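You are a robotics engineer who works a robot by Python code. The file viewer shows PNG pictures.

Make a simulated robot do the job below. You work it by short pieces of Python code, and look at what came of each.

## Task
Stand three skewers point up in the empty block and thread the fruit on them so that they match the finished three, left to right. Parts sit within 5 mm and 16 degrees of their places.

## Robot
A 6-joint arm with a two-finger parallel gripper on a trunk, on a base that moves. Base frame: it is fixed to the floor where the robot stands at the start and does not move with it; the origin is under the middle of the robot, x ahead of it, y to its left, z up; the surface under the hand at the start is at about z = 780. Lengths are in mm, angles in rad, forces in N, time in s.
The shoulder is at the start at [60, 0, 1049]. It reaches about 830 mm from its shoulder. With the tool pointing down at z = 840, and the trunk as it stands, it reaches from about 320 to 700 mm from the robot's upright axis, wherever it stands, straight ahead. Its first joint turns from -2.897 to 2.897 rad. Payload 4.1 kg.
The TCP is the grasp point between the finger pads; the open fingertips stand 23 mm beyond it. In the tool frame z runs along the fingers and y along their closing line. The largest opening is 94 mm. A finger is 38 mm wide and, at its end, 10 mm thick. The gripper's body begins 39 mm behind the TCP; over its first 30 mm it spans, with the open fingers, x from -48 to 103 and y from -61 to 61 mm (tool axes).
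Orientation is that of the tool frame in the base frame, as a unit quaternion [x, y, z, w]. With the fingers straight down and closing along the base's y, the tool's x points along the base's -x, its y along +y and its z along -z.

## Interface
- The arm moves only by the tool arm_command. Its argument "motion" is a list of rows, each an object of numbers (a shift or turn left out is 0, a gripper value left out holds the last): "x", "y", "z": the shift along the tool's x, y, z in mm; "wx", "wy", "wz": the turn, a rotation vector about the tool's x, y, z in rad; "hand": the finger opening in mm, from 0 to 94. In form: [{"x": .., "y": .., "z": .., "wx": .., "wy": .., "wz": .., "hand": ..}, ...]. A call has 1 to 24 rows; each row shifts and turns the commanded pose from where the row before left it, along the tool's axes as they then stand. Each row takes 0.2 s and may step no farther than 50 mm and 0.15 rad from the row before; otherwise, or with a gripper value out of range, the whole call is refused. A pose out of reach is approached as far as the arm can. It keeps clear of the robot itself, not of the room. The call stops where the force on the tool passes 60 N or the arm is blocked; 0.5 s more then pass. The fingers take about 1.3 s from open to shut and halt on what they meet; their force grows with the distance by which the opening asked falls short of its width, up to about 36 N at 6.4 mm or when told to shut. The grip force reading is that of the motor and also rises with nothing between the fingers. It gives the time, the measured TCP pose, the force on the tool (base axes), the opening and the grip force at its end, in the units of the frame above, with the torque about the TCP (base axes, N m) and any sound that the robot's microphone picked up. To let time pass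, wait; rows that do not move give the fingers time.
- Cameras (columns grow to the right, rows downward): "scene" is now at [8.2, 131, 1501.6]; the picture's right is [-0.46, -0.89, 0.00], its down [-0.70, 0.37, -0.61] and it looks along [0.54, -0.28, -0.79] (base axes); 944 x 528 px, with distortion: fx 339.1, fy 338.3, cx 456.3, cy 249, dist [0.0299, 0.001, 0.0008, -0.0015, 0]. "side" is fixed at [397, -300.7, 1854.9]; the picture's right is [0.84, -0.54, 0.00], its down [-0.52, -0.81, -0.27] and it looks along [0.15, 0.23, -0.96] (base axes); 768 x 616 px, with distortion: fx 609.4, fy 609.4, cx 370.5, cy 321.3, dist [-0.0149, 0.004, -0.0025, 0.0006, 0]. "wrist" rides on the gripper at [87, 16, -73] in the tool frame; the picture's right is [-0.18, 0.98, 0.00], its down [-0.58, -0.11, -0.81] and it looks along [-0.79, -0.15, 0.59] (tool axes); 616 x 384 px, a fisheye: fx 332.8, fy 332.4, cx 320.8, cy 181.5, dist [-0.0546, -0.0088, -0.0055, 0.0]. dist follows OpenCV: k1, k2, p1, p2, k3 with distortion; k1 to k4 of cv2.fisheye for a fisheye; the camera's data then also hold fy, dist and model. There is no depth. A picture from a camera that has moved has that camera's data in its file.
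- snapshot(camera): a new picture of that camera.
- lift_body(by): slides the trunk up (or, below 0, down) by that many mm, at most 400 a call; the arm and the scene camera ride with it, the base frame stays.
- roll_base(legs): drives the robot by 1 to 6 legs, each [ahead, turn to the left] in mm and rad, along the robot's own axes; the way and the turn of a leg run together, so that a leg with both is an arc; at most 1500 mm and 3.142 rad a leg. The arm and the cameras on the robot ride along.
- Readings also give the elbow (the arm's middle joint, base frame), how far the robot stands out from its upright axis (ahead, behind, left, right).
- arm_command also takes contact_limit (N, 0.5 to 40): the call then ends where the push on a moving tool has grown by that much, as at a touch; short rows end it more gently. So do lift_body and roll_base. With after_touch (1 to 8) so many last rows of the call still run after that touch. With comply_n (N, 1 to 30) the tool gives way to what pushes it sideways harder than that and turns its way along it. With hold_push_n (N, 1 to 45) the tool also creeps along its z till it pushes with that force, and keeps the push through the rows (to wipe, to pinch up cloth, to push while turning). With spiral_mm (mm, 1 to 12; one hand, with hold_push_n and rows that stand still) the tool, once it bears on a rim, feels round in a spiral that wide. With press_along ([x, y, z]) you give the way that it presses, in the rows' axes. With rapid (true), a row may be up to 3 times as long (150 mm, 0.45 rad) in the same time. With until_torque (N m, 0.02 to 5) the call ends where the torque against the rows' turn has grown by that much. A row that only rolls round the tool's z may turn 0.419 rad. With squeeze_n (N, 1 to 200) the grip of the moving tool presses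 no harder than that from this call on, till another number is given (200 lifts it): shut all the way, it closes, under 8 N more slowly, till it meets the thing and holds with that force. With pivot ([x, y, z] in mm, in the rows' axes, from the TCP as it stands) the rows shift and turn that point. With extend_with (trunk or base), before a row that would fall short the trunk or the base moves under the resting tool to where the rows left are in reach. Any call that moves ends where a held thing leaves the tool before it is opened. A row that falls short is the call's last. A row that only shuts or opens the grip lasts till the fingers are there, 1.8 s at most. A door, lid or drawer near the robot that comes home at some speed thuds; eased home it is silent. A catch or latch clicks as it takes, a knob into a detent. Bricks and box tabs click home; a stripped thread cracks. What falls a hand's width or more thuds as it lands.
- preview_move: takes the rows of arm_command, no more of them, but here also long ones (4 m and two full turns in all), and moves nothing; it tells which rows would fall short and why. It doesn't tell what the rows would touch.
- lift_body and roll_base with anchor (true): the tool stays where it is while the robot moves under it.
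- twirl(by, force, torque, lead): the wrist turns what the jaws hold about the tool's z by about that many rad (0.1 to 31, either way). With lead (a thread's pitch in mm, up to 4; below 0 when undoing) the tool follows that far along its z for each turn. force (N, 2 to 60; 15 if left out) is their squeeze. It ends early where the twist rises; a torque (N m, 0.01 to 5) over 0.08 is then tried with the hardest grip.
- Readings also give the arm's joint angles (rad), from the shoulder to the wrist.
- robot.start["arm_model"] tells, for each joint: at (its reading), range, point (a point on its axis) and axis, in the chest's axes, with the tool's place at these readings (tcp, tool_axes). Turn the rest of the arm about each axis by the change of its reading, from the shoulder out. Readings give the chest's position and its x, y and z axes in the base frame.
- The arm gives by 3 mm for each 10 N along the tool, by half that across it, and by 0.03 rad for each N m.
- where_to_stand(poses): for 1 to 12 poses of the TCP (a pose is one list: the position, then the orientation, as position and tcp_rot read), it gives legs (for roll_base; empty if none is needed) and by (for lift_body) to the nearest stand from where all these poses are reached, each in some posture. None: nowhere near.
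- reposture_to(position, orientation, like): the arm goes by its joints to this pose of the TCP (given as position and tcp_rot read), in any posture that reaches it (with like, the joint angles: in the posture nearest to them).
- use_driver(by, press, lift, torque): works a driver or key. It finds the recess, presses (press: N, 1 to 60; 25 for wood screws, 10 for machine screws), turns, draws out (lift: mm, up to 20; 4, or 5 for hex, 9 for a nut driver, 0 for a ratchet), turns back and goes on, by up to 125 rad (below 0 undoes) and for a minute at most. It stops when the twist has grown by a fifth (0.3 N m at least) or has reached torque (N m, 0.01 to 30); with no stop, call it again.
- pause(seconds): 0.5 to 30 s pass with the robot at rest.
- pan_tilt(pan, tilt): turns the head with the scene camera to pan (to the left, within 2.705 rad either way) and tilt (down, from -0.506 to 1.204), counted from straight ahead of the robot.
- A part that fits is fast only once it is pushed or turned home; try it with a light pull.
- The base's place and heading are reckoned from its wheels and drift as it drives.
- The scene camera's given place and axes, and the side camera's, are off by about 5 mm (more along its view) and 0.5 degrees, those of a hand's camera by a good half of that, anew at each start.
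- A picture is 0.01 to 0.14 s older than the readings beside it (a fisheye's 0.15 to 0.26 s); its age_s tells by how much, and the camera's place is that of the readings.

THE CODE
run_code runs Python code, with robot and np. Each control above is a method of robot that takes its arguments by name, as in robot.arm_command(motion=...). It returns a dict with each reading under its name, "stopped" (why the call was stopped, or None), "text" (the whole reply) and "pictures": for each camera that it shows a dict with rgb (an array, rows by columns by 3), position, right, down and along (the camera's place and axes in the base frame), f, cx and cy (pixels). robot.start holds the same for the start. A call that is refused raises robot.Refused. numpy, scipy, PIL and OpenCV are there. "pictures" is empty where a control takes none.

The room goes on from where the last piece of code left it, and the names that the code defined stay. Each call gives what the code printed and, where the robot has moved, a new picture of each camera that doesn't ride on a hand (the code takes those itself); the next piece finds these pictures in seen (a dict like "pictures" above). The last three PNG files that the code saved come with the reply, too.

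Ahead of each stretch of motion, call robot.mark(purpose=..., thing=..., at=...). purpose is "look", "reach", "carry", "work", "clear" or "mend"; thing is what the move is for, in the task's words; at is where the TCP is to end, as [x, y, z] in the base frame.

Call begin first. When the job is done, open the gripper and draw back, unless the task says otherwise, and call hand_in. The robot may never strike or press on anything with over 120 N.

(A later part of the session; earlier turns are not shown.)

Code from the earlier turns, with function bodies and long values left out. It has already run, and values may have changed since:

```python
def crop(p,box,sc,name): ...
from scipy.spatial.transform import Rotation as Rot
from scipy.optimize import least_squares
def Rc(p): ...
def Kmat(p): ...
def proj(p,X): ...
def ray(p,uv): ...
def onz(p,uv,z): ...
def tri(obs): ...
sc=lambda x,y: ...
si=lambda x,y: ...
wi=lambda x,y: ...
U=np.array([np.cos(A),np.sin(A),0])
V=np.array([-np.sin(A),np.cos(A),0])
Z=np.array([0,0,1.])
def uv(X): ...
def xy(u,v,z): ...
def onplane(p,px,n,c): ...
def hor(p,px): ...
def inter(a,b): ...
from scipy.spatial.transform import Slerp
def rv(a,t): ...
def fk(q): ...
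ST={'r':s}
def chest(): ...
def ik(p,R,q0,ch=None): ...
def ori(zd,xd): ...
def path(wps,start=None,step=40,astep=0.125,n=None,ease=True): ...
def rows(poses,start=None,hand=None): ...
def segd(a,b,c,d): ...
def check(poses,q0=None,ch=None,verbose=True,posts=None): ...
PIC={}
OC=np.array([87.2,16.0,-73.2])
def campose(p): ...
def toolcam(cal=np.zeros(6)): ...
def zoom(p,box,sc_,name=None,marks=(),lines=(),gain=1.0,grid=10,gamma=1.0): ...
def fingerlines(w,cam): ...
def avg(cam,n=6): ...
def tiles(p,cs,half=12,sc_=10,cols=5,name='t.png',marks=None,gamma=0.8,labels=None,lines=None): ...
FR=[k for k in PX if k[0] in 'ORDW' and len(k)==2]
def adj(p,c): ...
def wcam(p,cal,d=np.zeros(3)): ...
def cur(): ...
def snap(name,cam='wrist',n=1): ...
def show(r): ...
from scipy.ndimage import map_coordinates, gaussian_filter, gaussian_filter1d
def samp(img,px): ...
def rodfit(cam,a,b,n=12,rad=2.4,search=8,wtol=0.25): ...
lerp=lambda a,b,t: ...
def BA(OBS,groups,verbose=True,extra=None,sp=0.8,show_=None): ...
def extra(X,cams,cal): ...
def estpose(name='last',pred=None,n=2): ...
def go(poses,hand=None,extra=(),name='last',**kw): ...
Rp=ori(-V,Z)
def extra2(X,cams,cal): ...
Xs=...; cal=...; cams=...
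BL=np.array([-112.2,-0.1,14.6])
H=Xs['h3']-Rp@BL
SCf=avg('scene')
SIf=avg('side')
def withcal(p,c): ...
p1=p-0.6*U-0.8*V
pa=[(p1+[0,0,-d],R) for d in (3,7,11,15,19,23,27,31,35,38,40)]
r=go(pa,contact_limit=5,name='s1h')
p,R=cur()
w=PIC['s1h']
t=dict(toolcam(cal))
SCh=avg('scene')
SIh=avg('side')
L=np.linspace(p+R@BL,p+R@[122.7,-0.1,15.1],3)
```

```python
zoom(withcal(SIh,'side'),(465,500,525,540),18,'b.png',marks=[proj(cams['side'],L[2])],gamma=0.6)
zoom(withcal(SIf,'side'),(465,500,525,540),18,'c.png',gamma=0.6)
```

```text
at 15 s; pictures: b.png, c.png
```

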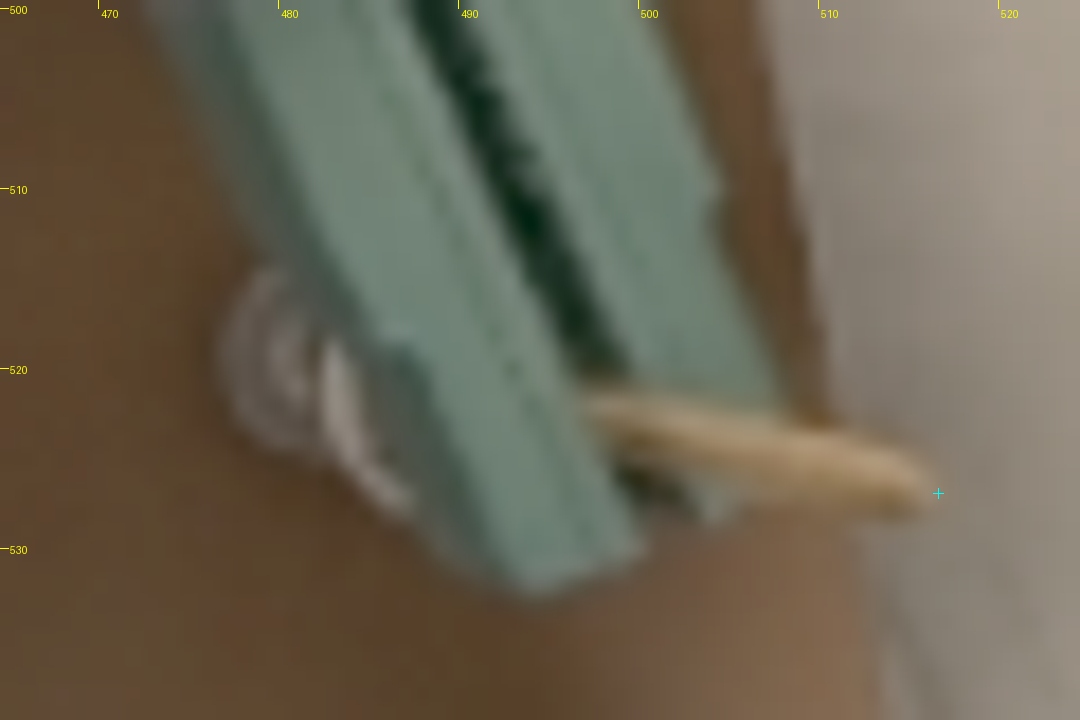

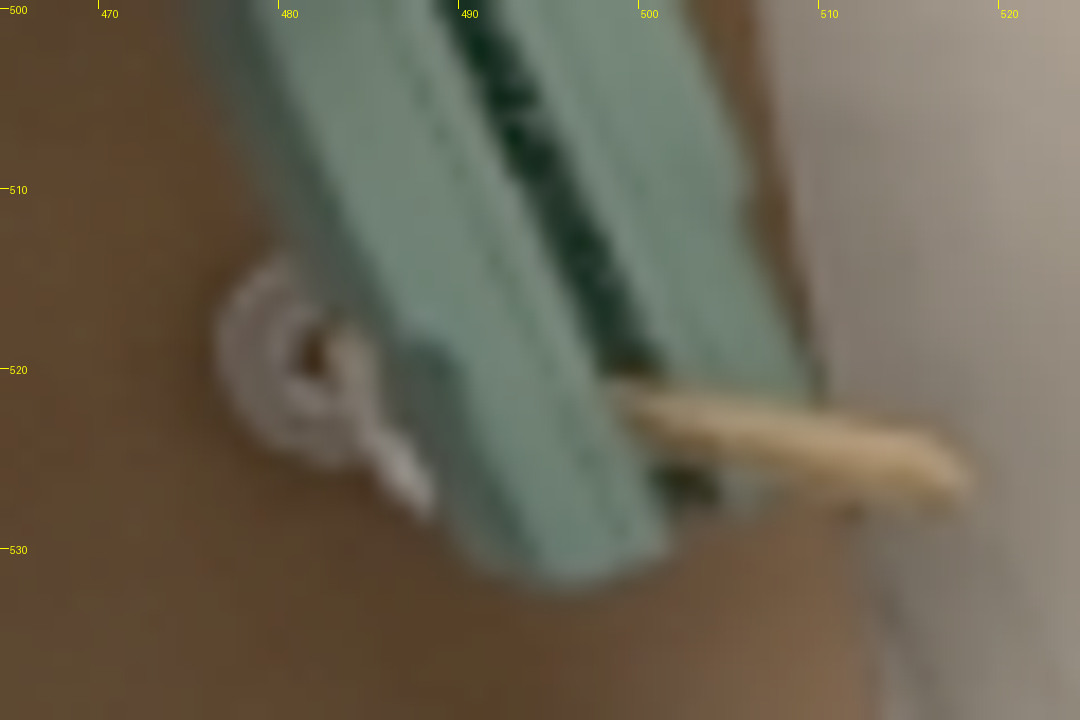

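```python
robot.mark(purpose='work',thing='press the first skewer into the right socket',at=[float(a) for a in p+[0,0,-27]])
r=go([],extra=[{}]*4,hold_push_n=12,press_along=[-1,0,0],spiral_mm=2,name='s1i')
print(r['text'])
p,R=cur();print('blunt',p+R@BL-Xs['h3'],np.degrees(Rot.from_matrix(R@Rp.T).as_rotvec()))
SCh=avg('scene');SIh=avg('side')
L=np.linspace(p+R@BL,p+R@[122.7,-0.1,15.1],3)
zoom(withcal(SCh,'scene'),(520,115,580,205),10,'a.png',marks=proj(cams['scene'],[L[0],L[2],Xs['h3']]),gamma=0.7)
zoom(withcal(SIh,'side'),(465,500,525,540),14,'b.png',marks=[proj(cams['side'],L[2])],gamma=0.6)
```

```text
t 34.5 stop None F [1.2, 1.0, 8.3] M [0.02, -0.1, 0.03] w 3.8 gf 35.5 q [0.452, 1.227, 0.0, 1.166, -1.768, 1.401, -0.721]
   mean force [-0.29, 0.85, 7.07]
   the tool went since the first touch [-0.6, -0.5, -0.4]
   pose [ 531.5 -418.   898.8] uv [ 598.3 -315.2  898.8] 
t: 34.5
position: [531.9, -417.6, 898.2]
tcp_rot: [0.445, -0.546, 0.454, 0.546]
force: [1.2, 1.0, 8.3]
mean force: [-0.29, 0.85, 7.07]
moment: [0.02, -0.1, 0.03]
grip_width: 3.8
grasp_force: 35.5
joint angles: [0.452, 1.227, 0.0, 1.166, -1.768, 1.401, -0.721]
elbow: [336.6, -132.6, 1119.0]
joints allow a turn about the tool's z of: [3.665, -2.269]
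the tool went since the first touch: [-0.6, -0.5, -0.4]
trunk travel left (down, up): [-479.0, 111.0]
robot x, y, heading: [-5.2, -0.3, 0.001]
stands out: [624.0, 255.0, 268.0, 444.0]
chest position: [-0.1, 0.4, 1049.3]
chest axes: [[1.0, 0.0004, 0.0004], [-0.0004, 1.0, -0.0005], [-0.0004, 0.0005, 1.0]]
head pan, tilt: [-0.478, 0.916]
blunt [  0.51   -1.982 -31.247] [-0.596 -0.474 -0.672]
at 34 s; pictures: scene, side, a.png, b.png
```

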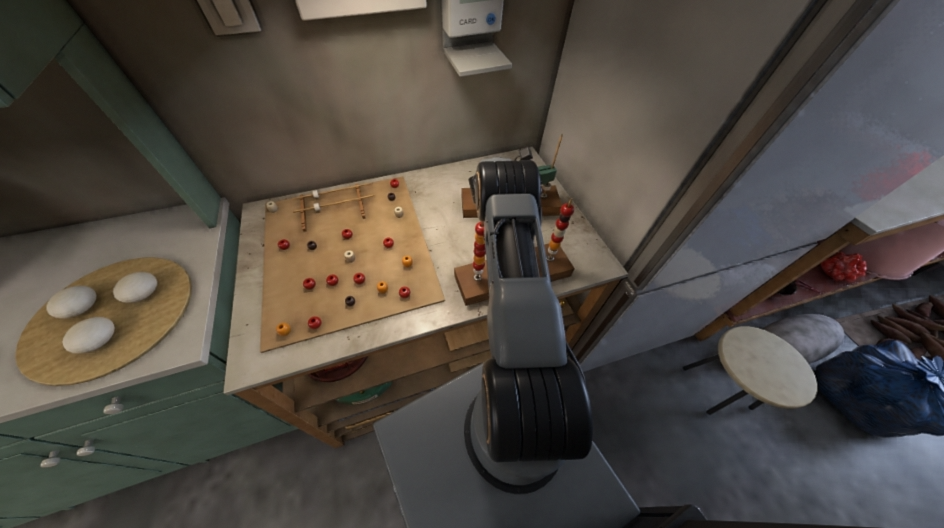

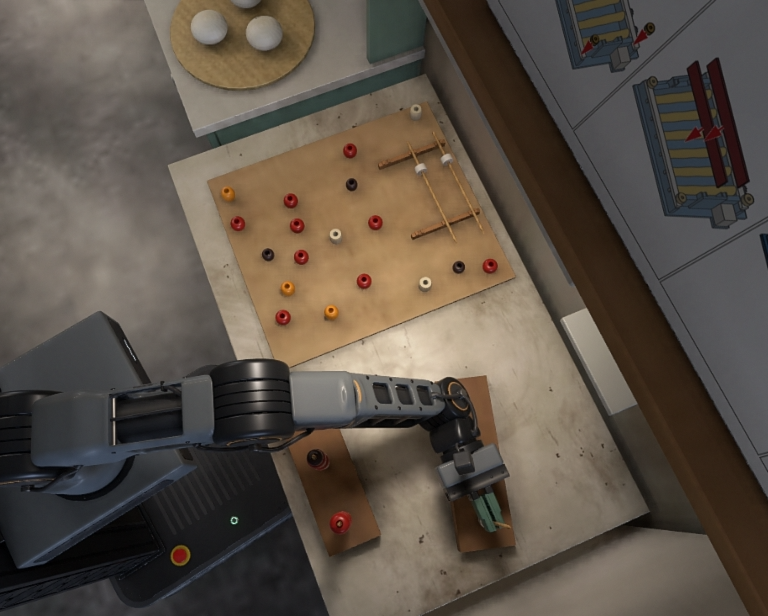

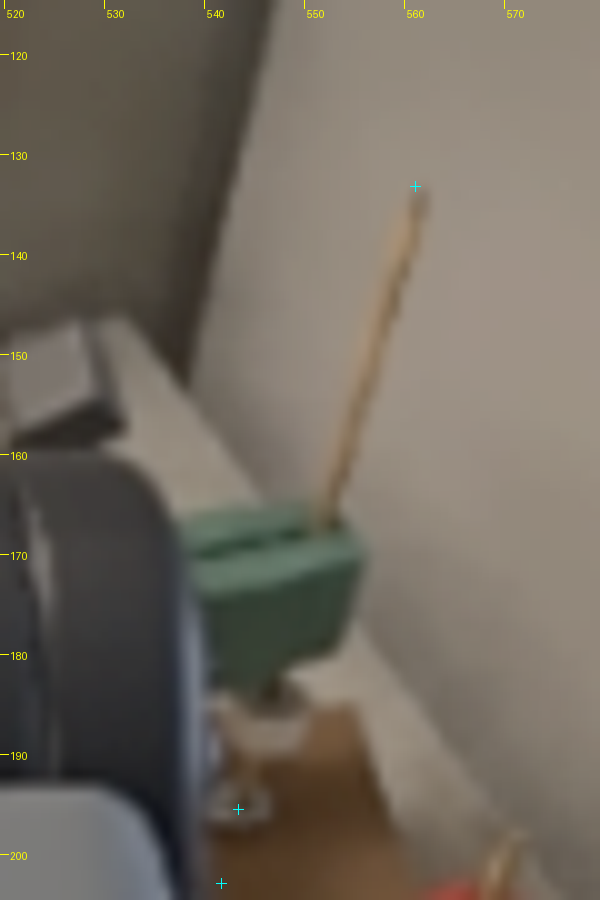

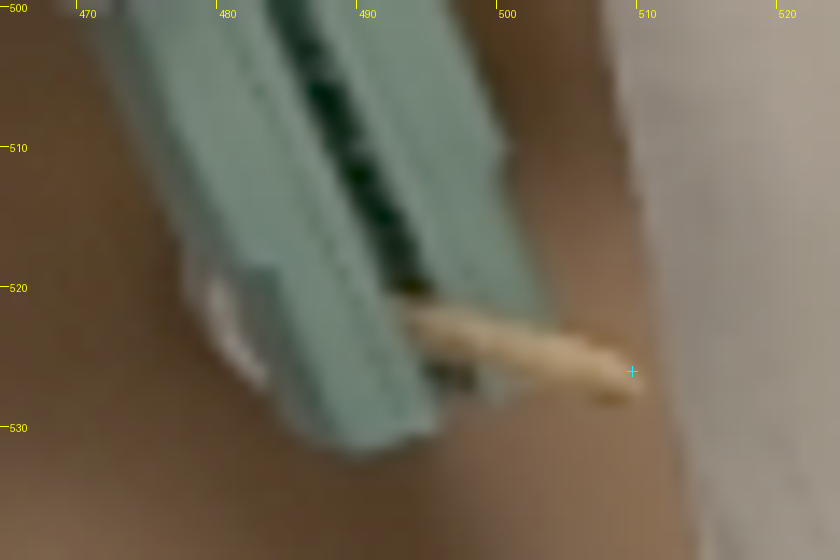

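```python
print('tip',tri([(cams['scene'],(561.4,133.3)),(cams['side'],(510.2,527.3))]))
BZ=788.4
SH={'R':dict(a=13.1,h=10.3),'O':dict(a=12.4,h=14.6),'D':dict(a=11.0,h=9.4),'W':dict(a=10.2,h=11.3)}
FP={k:np.r_[(Xs[k] if k in Xs else Xs[k+'t'])[:2],BZ+SH[k[0]]['h']] for k in FR}
LEFT=set(FR)
POSTS=[Xs['t1'],Xs['t2'],Xs['t3'],Xs['h3']]
def tilted(az,th):
    d=np.array([np.cos(az),np.sin(az),0]);return ori(np.sin(th)*d-np.cos(th)*Z,-d)
def shoulder():
    c,C=chest();return c+C@[60,0,0]
def radial(X):
    d=X-shoulder();return np.arctan2(d[1],d[0])
def inhand(k,th,clr=2.0):
    xt=min(11,2+np.degrees(th)*0.3)
    return np.array([xt,0,23-(SH[k[0]]['h']-clr-(19-xt)*np.sin(th))/np.cos(th)])
def nclear(k,p,R,w):
    m=999
    for j in LEFT:
        if j==k: continue
        X=R.T@(FP[j]-p)
        for lo,hi in (((-19,w/2,-39),(19,w/2+16,23)),((-19,-w/2-16,-39),(19,-w/2,23)),((-48,-61,-110),(35,61,-39)),((72,-2,-100),(104,34,-60))):
            m=min(m,np.linalg.norm(np.maximum(0,np.maximum(np.array(lo)-X,X-np.array(hi))))-SH[j[0]]['a']-1)
    return m
def grasp(k,th,daz=0):
    R=tilted(radial(FP[k])+daz,th);return FP[k]-R@inhand(k,th),R
TH=np.radians(10)
for k in ('O3','R6','W3','R5','D1','R4','R7'):
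    print(k,uv(FP[k]).round(),[round(nclear(k,*grasp(k,TH,np.radians(d)),2*SH[k[0]]['a']+14)) for d in (-60,-45,-30,-15,0,15,30,45,60)])
k='O3';G,Rg=grasp(k,TH)
p,R=cur()
Rm=Slerp([0,1],Rot.from_matrix([R,Rg]))(0.45).as_matrix()
pa=path([(p+50*V+[0,0,8],R),(xy(590,-90,935),Rm),(G+[0,0,75],Rg),(G+[0,0,32],Rg)])
pa=[(p+[0,0,0.8],R),(p+[0,0,0.8],R)]+pa
check(pa,posts=POSTS)
```

```text
tip (array([ 527.725, -433.059, 1020.768]), [0.3, 0.3])
O3 [501.  96. 803.] [32, 27, 29, 36, 37, 41, 36, 33, 28]
R6 [579. 130. 799.] [33, 34, 39, 46, 46, 45, 45, 42, 35]
W3 [679.  82. 800.] [20, 20, 27, 34, 39, 33, 26, 20, 20]
R5 [418. 122. 799.] [3, 4, 2, -3, 2, 10, 16, 22, 15]
D1 [434. 247. 798.] [22, 22, 16, 8, 7, 12, 14, 12, 12]
R4 [489. 218. 799.] [11, 13, 13, 8, 7, 11, 14, 14, 9]
R7 [643. 230. 799.] [38, 42, 42, 44, 41, 37, 32, 29, 31]
[ 598. -315.  900.] [ 0.45  1.23  0.    1.17 -1.77  1.4  -0.72] e0.0 lim0.60 dq0.00 link76 hand0
[ 598. -315.  900.] [ 0.45  1.23  0.    1.17 -1.77  1.4  -0.72] e0.0 lim0.60 dq0.00 link76 hand0
[ 598. -302.  901.] [ 0.43  1.21  0.    1.19 -1.75  1.42 -0.71] e0.0 lim0.59 dq0.02 link76 hand4
[ 598. -274.  905.] [ 0.38  1.19  0.    1.23 -1.72  1.46 -0.7 ] e0.0 lim0.55 dq0.05 link78 hand32
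[ 598. -244.  910.] [ 0.32  1.15  0.    1.25 -1.6   1.47 -0.68] e0.0 lim0.54 dq0.12 link89 hand61
[ 598. -218.  915.] [ 0.28  1.12  0.    1.24 -1.47  1.47 -0.67] e0.0 lim0.53 dq0.13 link104 hand85
[ 597. -195.  920.] [ 0.25  1.09  0.    1.23 -1.35  1.48 -0.65] e0.0 lim0.53 dq0.12 link118 hand105
[ 597. -174.  925.] [ 0.22  1.06  0.    1.22 -1.23  1.48 -0.63] e0.0 lim0.53 dq0.12 link131 hand122
[ 597. -153.  929.] [ 0.19  1.03  0.    1.21 -1.12  1.47 -0.6 ] e0.0 lim0.53 dq0.11 link143 hand120
[ 596. -134.  932.] [ 0.17  1.    0.    1.2  -1.01  1.47 -0.56] e0.0 lim0.54 dq0.11 link155 hand118
[ 594. -114.  934.] [ 0.16  0.97  0.    1.21 -0.91  1.45 -0.52] e0.0 lim0.55 dq0.10 link165 hand115
[591. -94. 935.] [ 0.14  0.94  0.    1.22 -0.81  1.43 -0.47] e0.0 lim0.58 dq0.10 link175 hand103
[586. -73. 935.] [ 0.12  0.9   0.    1.26 -0.72  1.39 -0.41] e0.0 lim0.61 dq0.10 link184 hand91
[578. -49. 934.] [ 0.1   0.84  0.    1.32 -0.63  1.34 -0.35] e0.0 lim0.66 dq0.09 link192 hand82
[568. -24. 932.] [ 0.08  0.79  0.    1.39 -0.54  1.28 -0.27] e0.0 lim0.73 dq0.09 link199 hand80
[556.   2. 929.] [ 0.05  0.73  0.    1.47 -0.46  1.2  -0.2 ] e0.0 lim0.81 dq0.08 link194 hand84
[543.  27. 926.] [ 0.03  0.68  0.    1.56 -0.38  1.11 -0.13] e0.0 lim0.90 dq0.09 link190 hand82
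[531.  49. 921.] [ 0.01  0.62  0.    1.65 -0.31  1.01 -0.07] e0.0 lim0.91 dq0.10 link188 hand75
[521.  69. 916.] [-0.01  0.58  0.    1.74 -0.24  0.89 -0.02] e0.0 lim0.83 dq0.11 link186 hand66
[512.  84. 909.] [-0.02  0.54  0.    1.82 -0.17  0.77  0.02] e0.0 lim0.75 dq0.12 link185 hand64
[506.  94. 901.] [-0.02  0.52  0.    1.9  -0.1   0.64  0.03] e0.0 lim0.67 dq0.13 link181 hand67
[504.  97. 890.] [-0.01  0.51  0.    1.96  0.    0.5   0.  ] e0.0 lim0.61 dq0.14 link167 hand67
[504.  97. 862.] [-0.01  0.57  0.    1.96  0.    0.43  0.  ] e0.0 lim0.61 dq0.07 link158 hand67
[504.  97. 848.] [-0.01  0.61  0.    1.96  0.    0.4   0.  ] e0.0 lim0.61 dq0.03 link154 hand67
n 24 max e 0.0 min lim 0.53 max dq 0.14 link 76 hand 0 q end [-0.01  0.61  0.    1.96  0.    0.4   0.  ]
at 34 s; pictures: none, as the robot has not moved
```

```python
pa=pa[2:]
robot.mark(purpose='clear',thing='first skewer',at=[float(a) for a in pa[1][0]])
r=go([(p,R)],hand={0:22})
robot.mark(purpose='reach',thing='orange fruit',at=[float(a) for a in G])
p,R=cur()
pa=path([(p+50*V+[0,0,8],R),(xy(590,-90,935),Rm),(G+[0,0,75],Rg),(G+[0,0,32],Rg)])
r=go(pa,hand={3:39},name='O3a')
w=wcam(snap('tmp',n=3)|{k_:PIC['O3a'][k_] for k_ in ('tcp','R')},cal);ST['pose']=(PIC['O3a']['tcp'],PIC['O3a']['R'])
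zoom(w,(0,0,616,250),2,'a.png',marks=proj(w,[FP[j]+[0,0,SH[j[0]]['h']] for j in ('O3','R6','W3','R7','W1','D3','R9')]),grid=20)
SCh=avg('scene');SIh=avg('side')
zoom(withcal(SCh,'scene'),(520,115,580,215),8,'b.png',marks=proj(cams['scene'],[Xs['h3']+[0,0,203],Xs['h3'],Xs['bFR']]),gamma=0.7)
zoom(withcal(SIh,'side'),(450,500,525,560),10,'c.png',marks=proj(cams['side'],[Xs['h3']+[0,0,203],Xs['h3'],Xs['bFR'],Xs['bNR']]),gamma=0.6)
```

```text
t 35.6 stop None F [-0.5, -0.8, 0.8] M [-0.01, 0.0, -0.02] w 21.4 gf 0.2 q [0.452, 1.225, 0.0, 1.169, -1.768, 1.401, -0.719]
   mean force [0.44, 0.28, 0.13]
   pose [ 531.4 -418.9  899.3] uv [ 598.3 -316.1  899.3] meas-pred [-0.2 -1.3  0.8] [ 0.02 -0.1   0.03]
t 40.4 stop None F [-0.4, 0.3, 0.2] M [0.0, 0.04, -0.01] w 38.5 gf 0.1 q [-0.005, 0.592, 0.0, 1.983, 0.028, 0.401, -0.044]
   pose [504.6   4.3 848.1] uv [495.6  95.3 848.1] meas-pred [-8.4 -0.1 -0.2] [0.45 0.62 0.9 ]
at 40 s; pictures: scene, side, a.png, b.png, c.png
```

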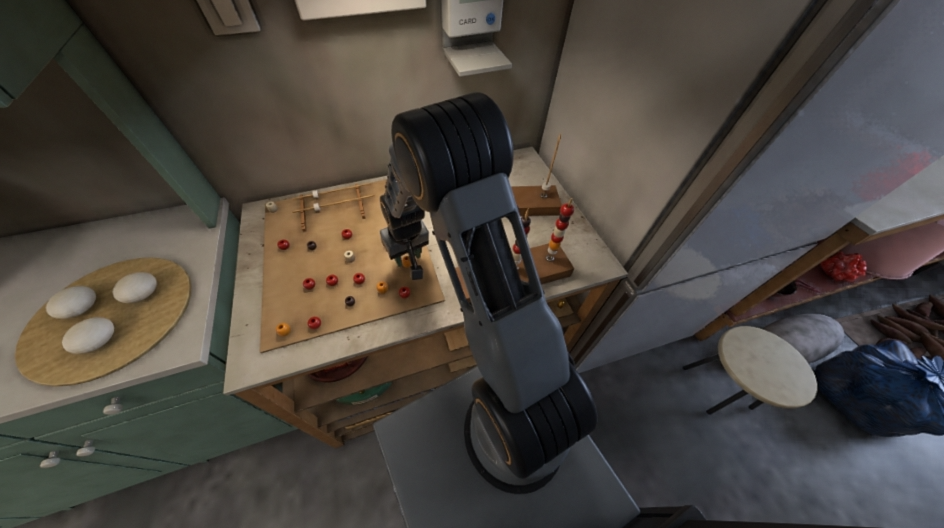

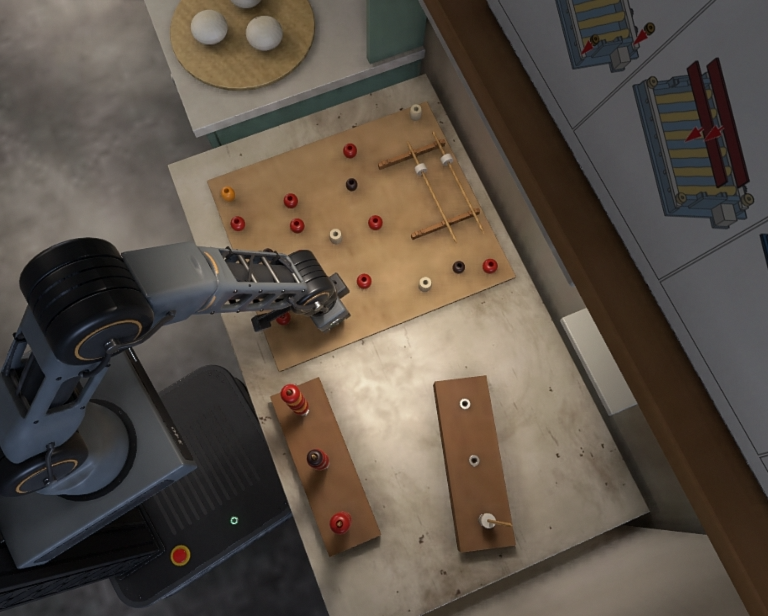

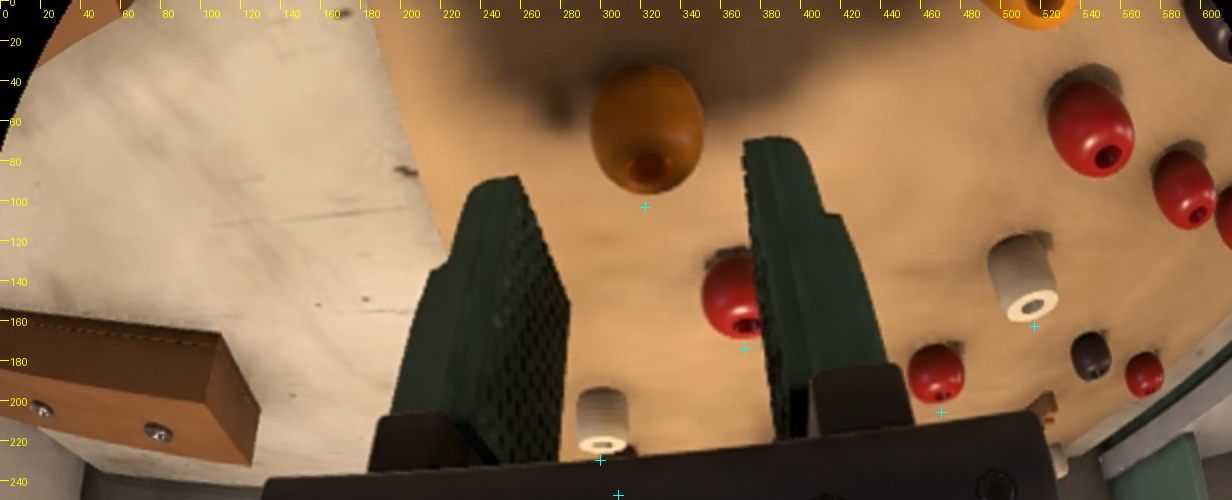

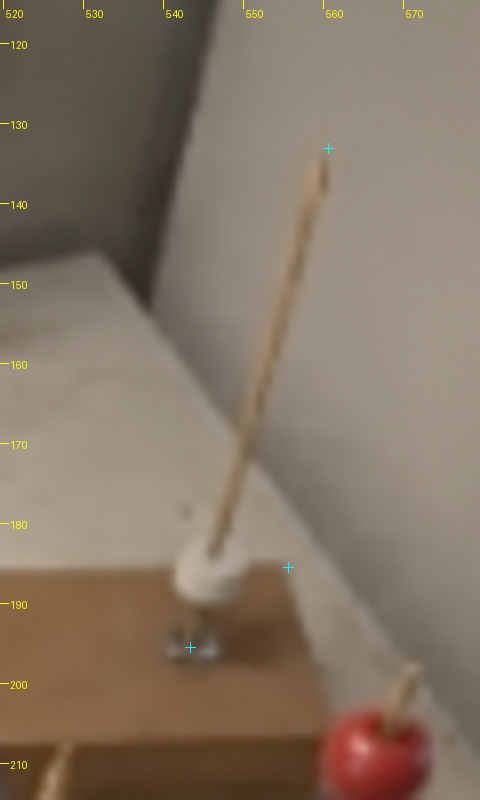

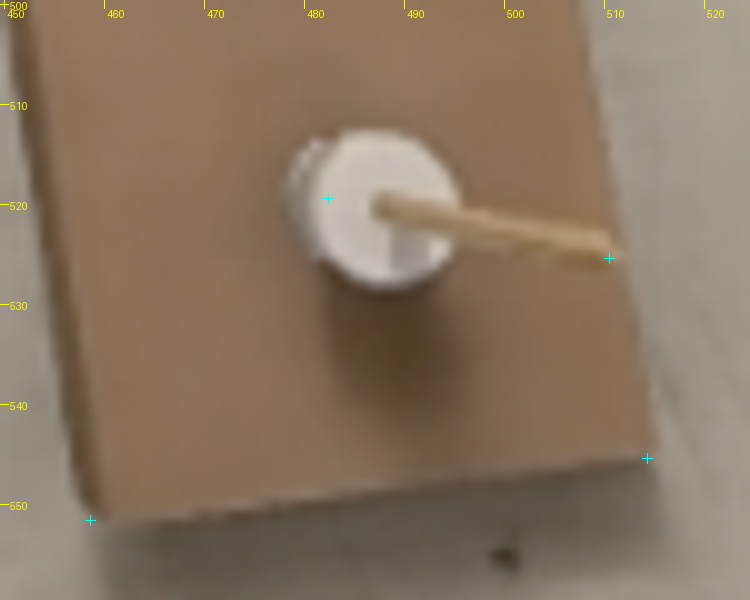

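```python
print(ST['r']['text'])
print('O3a',PIC['O3a']['tcp'],PIC['O3a']['tcp_cam'],'tmp',PIC['tmp']['tcp'],np.degrees(Rot.from_matrix(PIC['tmp']['R']@PIC['O3a']['R'].T).as_rotvec()))
c,C=chest();f=fk(ST['r']['joint angles']);print('fk',C@f[0]+c,np.degrees(Rot.from_matrix(C@f[1]@PIC['O3a']['R'].T).as_rotvec()))
print(G,FP['O3'],Xs['O3'],Xs['W3t'],FP['W3'])
w=wcam(PIC['O3a'],cal)
obs={'O3t':(324.7,83.7),'R6t':(372.3,162),'W3t':(300.8,222),'W1t':(515.8,152.3),'R4t':(553.5,77.7),'R3t':(598.7,107)}
X=np.array([FP[k[:2]]+[0,0,SH[k[0]]['h']] for k in obs]);px=np.array(list(obs.values()))
for free in (3,6):
    def rs_(x):
        x=np.r_[x,np.zeros(6-len(x))];q=dict(PIC['O3a']);q['tcp']=q['tcp']+x[:3];q['R']=Rot.from_rotvec(x[3:]).as_matrix()@q['R'];return (proj(wcam(q,cal),X)-px).ravel()
    so=least_squares(rs_,np.zeros(free));print(so.x[:3],np.degrees(so.x[3:]),so.fun.round(1))
p,R=cur()
Ls=[proj(cams['scene'],[p+R@np.array(a) for a in [(19,sg*20,-39),(19,sg*20,23),(-19,sg*20,23),(-19,sg*20,-39)]]) for sg in (1,-1)]
zoom(withcal(SCh,'scene'),(370,215,440,300),12,'b.png',lines=Ls,marks=proj(cams['scene'],[p+R@OC,FP['O3'],FP['R5']]),gamma=0.6)
zoom(withcal(SIh,'side'),(240,250,370,350),9,'c.png',marks=proj(cams['side'],[p+R@OC,p+R@[0,0,-177],FP['R6'],FP['R4']]),gamma=0.6)
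```

```text
t: 40.4
position: [504.4, 4.3, 848.3]
tcp_rot: [-0.012, 0.997, 0.005, 0.081]
force: [-0.4, 0.3, 0.2]
moment: [0.0, 0.04, -0.01]
grip_width: 38.5
grasp_force: 0.1
joint angles: [-0.005, 0.592, 0.0, 1.983, 0.028, 0.401, -0.044]
elbow: [261.7, 3.0, 1288.0]
joints allow a turn about the tool's z of: [2.967, -2.967]
trunk travel left (down, up): [-479.0, 111.0]
robot x, y, heading: [-5.2, -0.3, 0.001]
stands out: [545.0, 255.0, 268.0, 268.0]
chest position: [0.4, 0.0, 1049.2]
chest axes: [[1.0, 0.0, -0.0001], [0.0, 1.0, -0.0001], [0.0001, 0.0001, 1.0]]
head pan, tilt: [-0.478, 0.916]
O3a [504.62    4.281 848.119] [504.51    4.401 847.74 ] tmp [504.51    4.401 847.74 ] [-0.004 -0.093 -0.024]
fk [505.293   4.682 848.801] [-0.007 -0.122  0.091]
[513.006   4.351 816.35 ] [510.283   4.328 803.   ] [510.283   4.328 802.817] [682.339 -42.266 811.019] [682.339 -42.266 799.7  ]
[ 1.829 -1.325  7.748] [] [-0.6  2.7  0.7 -0.6 -0.1 -0.8  0.3 -0.5  0.5 -1.3  0.1 -1.1]
[ 2.113 -1.293  9.338] [-0.415  0.8    0.228] [-0.1  0.5  0.6 -0.5 -0.5 -0.1  0.1  0.9 -0.  -0.9 -0.2  0.2]
at 40 s; pictures: b.png, c.png
```

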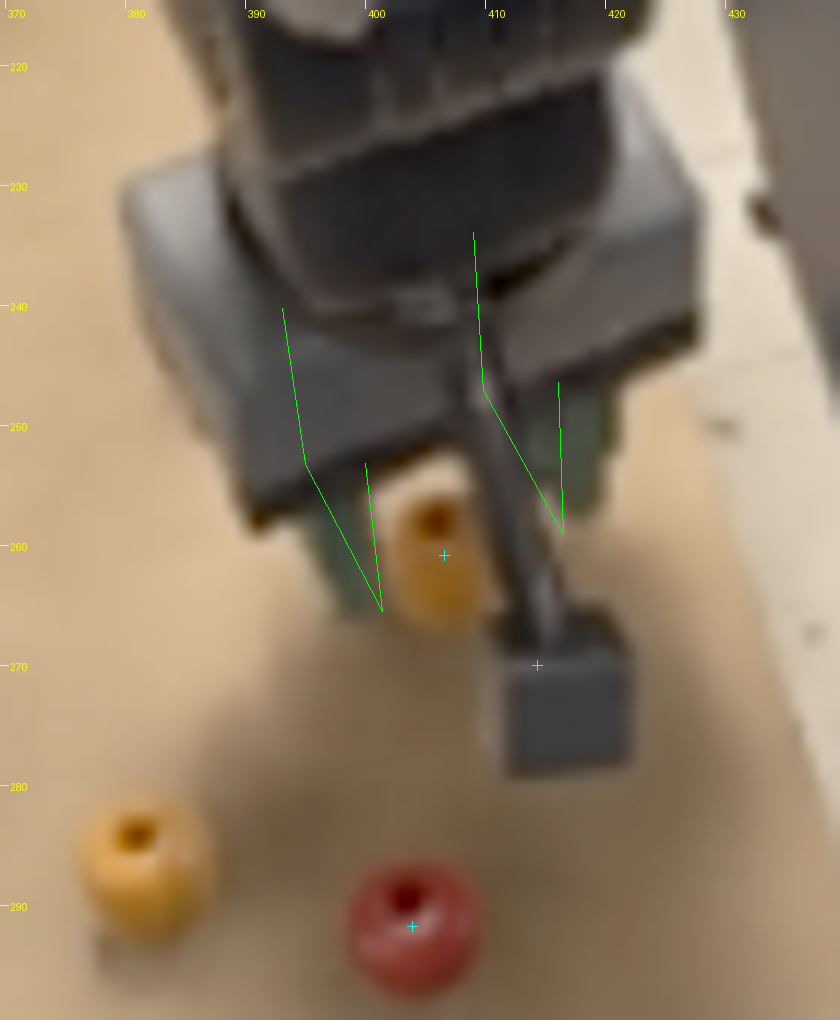

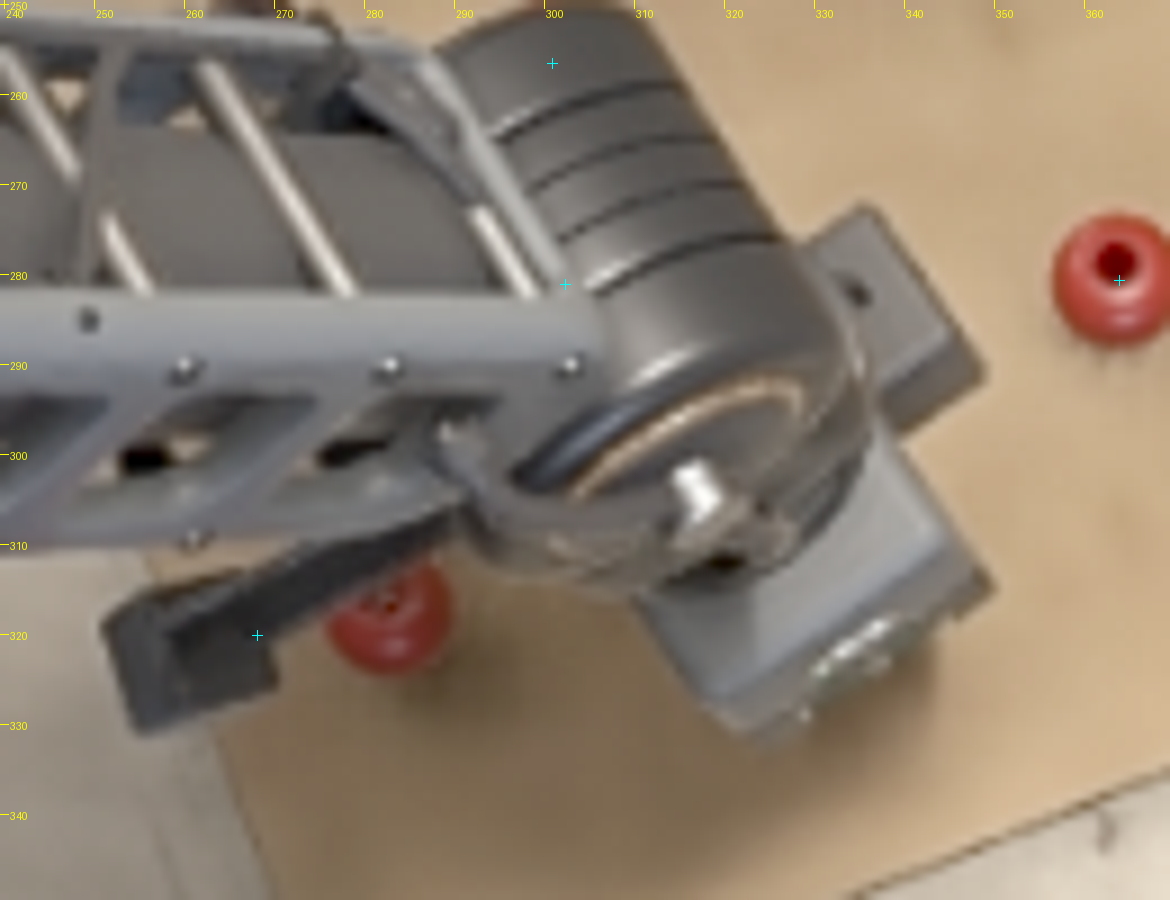

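```python
a=[robot.snapshot(camera='wrist')['pictures']['wrist'] for _ in range(4)]
print([x['age_s'] for x in a],[np.abs(x['rgb'].astype(float)-PIC['O3a']['rgb']).mean().round(2) for x in a])
r=robot.pause(seconds=0.5);ST['r']=r;show(r)
estpose('O3b',cur());print(cur()[0],PIC['O3b']['age_s'],np.abs(PIC['O3b']['rgb'].astype(float)-PIC['O3a']['rgb']).mean())
w=wcam(PIC['O3b'],cal)
zoom(w,(0,0,616,250),2,'a.png',marks=proj(w,[FP[j]+[0,0,SH[j[0]]['h']] for j in ('O3','R6','W3','R7','W1','D3','R9','R4','R3')]+[Xs['h1'],Xs['h2']]),grid=20)
```

```text
[0.253, 0.253, 0.253, 0.253] [np.float64(0.79), np.float64(1.73), np.float64(6.84), np.float64(3.23)]
t 40.9 stop None F [0.8, 0.4, -0.5] M [0.0, 0.03, -0.01] w 38.5 gf 0.0 q [-0.005, 0.592, 0.0, 1.984, 0.028, 0.403, -0.044]
   mean force [0.08, -0.19, 0.17]
[504.376   4.239 848.305] 0.23 7.382805454094517
at 41 s; pictures: scene, side, a.png
```

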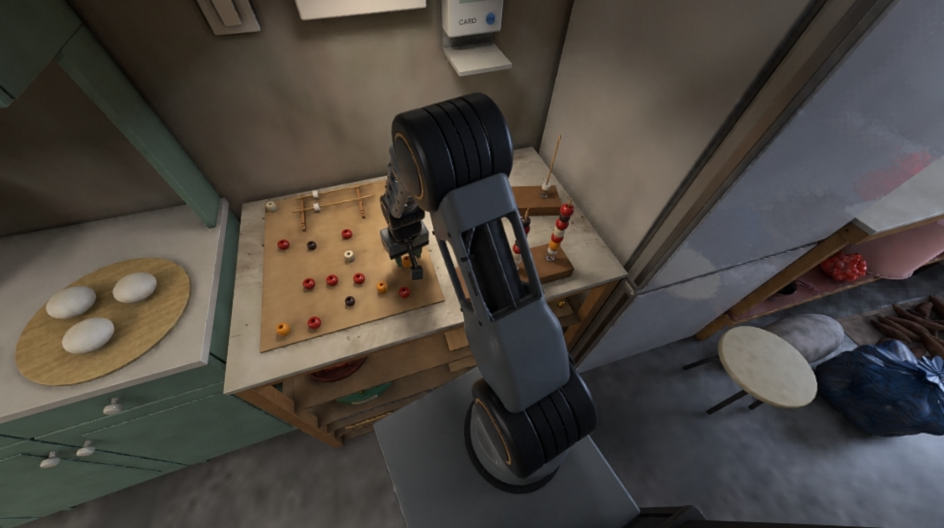

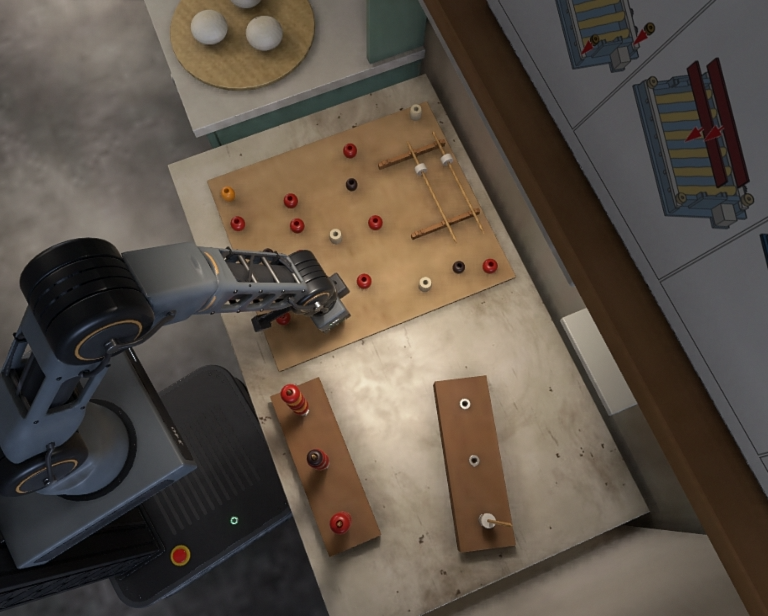

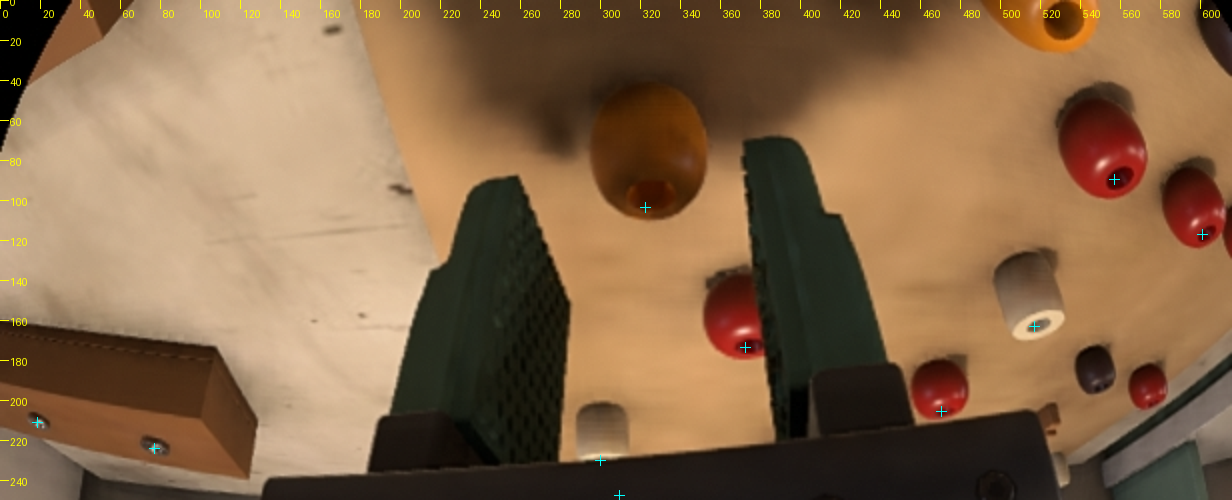

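```python
from scipy.spatial import ConvexHull
def surf(kind,a,h,c=None):
    ph=np.linspace(0,2*np.pi,48,endpoint=False)
    if kind=='W': zs=np.array([-h,h]);rs=np.array([a,a])
    else:
        c=c or h/np.sqrt(1-(4.5/a)**2);t=np.linspace(-1,1,25)*np.arcsin(min(h/c,1));zs=c*np.sin(t);rs=a*np.cos(t)
    return np.concatenate([np.c_[r*np.cos(ph),r*np.sin(ph),np.full(48,z)] for r,z in zip(rs,zs)])
def outline(cam,X,Rf,kind,a,h,n=60):
    S=surf(kind,a,h)@Rf.T+X;u=proj(cam,S);hv=ConvexHull(u).vertices;hv=np.r_[hv,hv[:1]];pu=u[hv];ps=S[hv]
    d=np.r_[0,np.cumsum(np.linalg.norm(np.diff(pu,axis=0),axis=1))];t=np.linspace(0,d[-1],n,endpoint=False)
    Pu=np.c_[[np.interp(t,d,pu[:,i]) for i in range(2)]].T;Ps=np.c_[[np.interp(t,d,ps[:,i]) for i in range(3)]].T
    T=np.roll(Pu,-1,0)-np.roll(Pu,1,0);N=np.c_[T[:,1],-T[:,0]];N/=np.linalg.norm(N,axis=1)[:,None]
    N*=np.sign(((Pu-Pu.mean(0))*N).sum(1))[:,None];return Pu,N,Ps
def feat(rgb):
    f=rgb.astype(float)+6;l=np.log(f);m=l.mean(2,keepdims=True)
    return np.concatenate([2.0*(l-m),0.7*m],2)
def sampn(img,px): return np.stack([map_coordinates(img[...,c],[px[...,1],px[...,0]],order=1,mode='nearest') for c in range(img.shape[2])],-1)
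def fingermask(w_,cal_=None):
    t=toolcam(cal if cal_ is None else cal_);m=np.zeros((384,616),np.uint8)
    for sg in (1,-1):
        y0=sg*(w_/2+0.3);B=np.array([(x,y,z) for x in (19.5,-19.5) for y,z in ((y0,-39),(y0,23.5),(y0+sg*11,23.5),(y0+sg*15,8),(y0+sg*18,-39))])
        yield sg,B
def occluded(cam,Ps,w_):
    """points (world) hidden by the fingers or the rail"""
    Q=(Ps-cam['tcp'])@cam['R'];o=OC+cal[:3];t=np.linspace(0,1,80)[:,None,None];Y=o+t*(Q-o)
    ay=np.abs(Y[...,1]);th=np.where(Y[...,2]>8,11.5,16)
    hid=((np.abs(Y[...,0])<19.6)&(Y[...,2]<23.6)&(ay>w_/2+0.3)&(ay<w_/2+th))|((Y[...,0]<26)&(Y[...,2]<-38)&(ay<62))
    return hid[:-2].any(0)
def edges(F,Pu,N,search):
    o=np.arange(-search-2,search+2.01,0.25);pr=sampn(F,Pu[:,None]+o[None,:,None]*N[:,None]);g=np.linalg.norm(gaussian_filter1d(pr,3,axis=1,order=1),axis=2)*4
    ok=np.abs(o)<=search;g2=g*np.exp(-0.5*(o/(search*1.2))**2)*ok;i=g2.argmax(1);i=np.clip(i,1,len(o)-2);j=np.arange(len(i))
    a,b,c=g[j,i-1],g[j,i],g[j,i+1];dl=np.clip(0.5*(a-c)/(a-2*b+c-1e-9),-1,1)
    return o[i]+dl*0.25,b
def fitfruit(cam,kind,X0,Rf=np.eye(3),sig=(5,5,0.3),shape=False,w_=None,searches=(9,5,3,2),axes=np.eye(3)):
    F=feat(cam['rgb']);X=np.array(X0,float);a,h=SH[kind]['a'],SH[kind]['h'];a0,h0=a,h
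    for se in searches:
        Pu,N,Ps=outline(cam,X,Rf,kind,a,h);d,g=edges(F,Pu,N,se)
        ok=(Pu[:,0]>3)&(Pu[:,0]<F.shape[1]-4)&(Pu[:,1]>3)&(Pu[:,1]<F.shape[0]-4)&(g>0.025)
        if w_ is not None: ok&=~occluded(cam,Ps,w_)
        E=(Pu+d[:,None]*N)[ok];Nn=N[ok];Lc=(Ps[ok]-X)@Rf;wt=np.clip(g[ok]/np.median(g[ok]),0.3,1.3)
        def rs_(x):
            k=np.array([x[3]/a,x[3]/a,x[4]/h]) if shape else 1
            r=((proj(cam,x[:3]+(Lc*k)@Rf.T)-E)*Nn).sum(1)*wt/0.6
            return np.r_[r,((x[:3]-X0)@axes)/np.array(sig),([(x[3]-a0)/2,(x[4]-h0)/2] if shape else [])]
        so=least_squares(rs_,np.r_[X,a,h] if shape else X,loss='cauchy',f_scale=max(1,se/3));X=so.x[:3]
        if shape: a,h=so.x[3:]
    Pu,N,Ps=outline(cam,X,Rf,kind,a,h)
    return dict(X=X,a=a,h=h,E=E,Pu=Pu,n=len(E),med=float(np.median(np.abs(so.fun[:len(E)]))*0.6),px=proj(cam,X))
w=wcam(PIC['O3b'],cal);fits={}
for k in ('O3','R4','R3','W1','R7','R6','D2','R8'):
    f=fitfruit(w,k[0],FP[k],sig=(.7,.7,.7),shape=True,w_=38.5,searches=(6,4,3,2));fits[k]=f;print(k,(f['X']-FP[k]).round(1),'a %.2f h %.2f'%(f['a'],f['h']),f['n'],round(f['med'],2),f['px'])
tiles(w,[f['px'] for f in fits.values()],half=40,sc_=4,cols=4,name='a.png',marks=[[f['px'],proj(w,f['X']+[0,0,f['h']])] for f in fits.values()],lines=[[np.r_[f['Pu'],f['Pu'][:1]]] for f in fits.values()],gamma=0.6)
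```

```text
O3 [-0.2  1.2 -2.3] a 12.55 h 16.66 60 0.28 [323.6    74.038]
R4 [-1.2  1.1  0. ] a 13.52 h 12.94 60 0.18 [551.222  73.787]
R3 [-1.8  0.5  0.3] a 13.35 h 12.76 60 0.15 [596.499 103.142]
W1 [-0.5  2.1 -0.6] a 11.47 h 11.36 60 0.2 [514.464 147.684]
R7 [-0.2  1.3 -0.2] a 13.41 h 12.74 43 0.19 [469.321 194.606]
R6 [-0.2  0.6 -1. ] a 12.77 h 12.85 38 0.14 [371.306 157.96 ]
D2 [-0.4  1.6 -0.6] a 11.29 h 10.91 60 0.26 [546.967 184.34 ]
R8 [-1.5  0.4 -0.1] a 13.32 h 11.66 54 0.21 [573.273 192.785]
at 41 s; pictures: a.png
```

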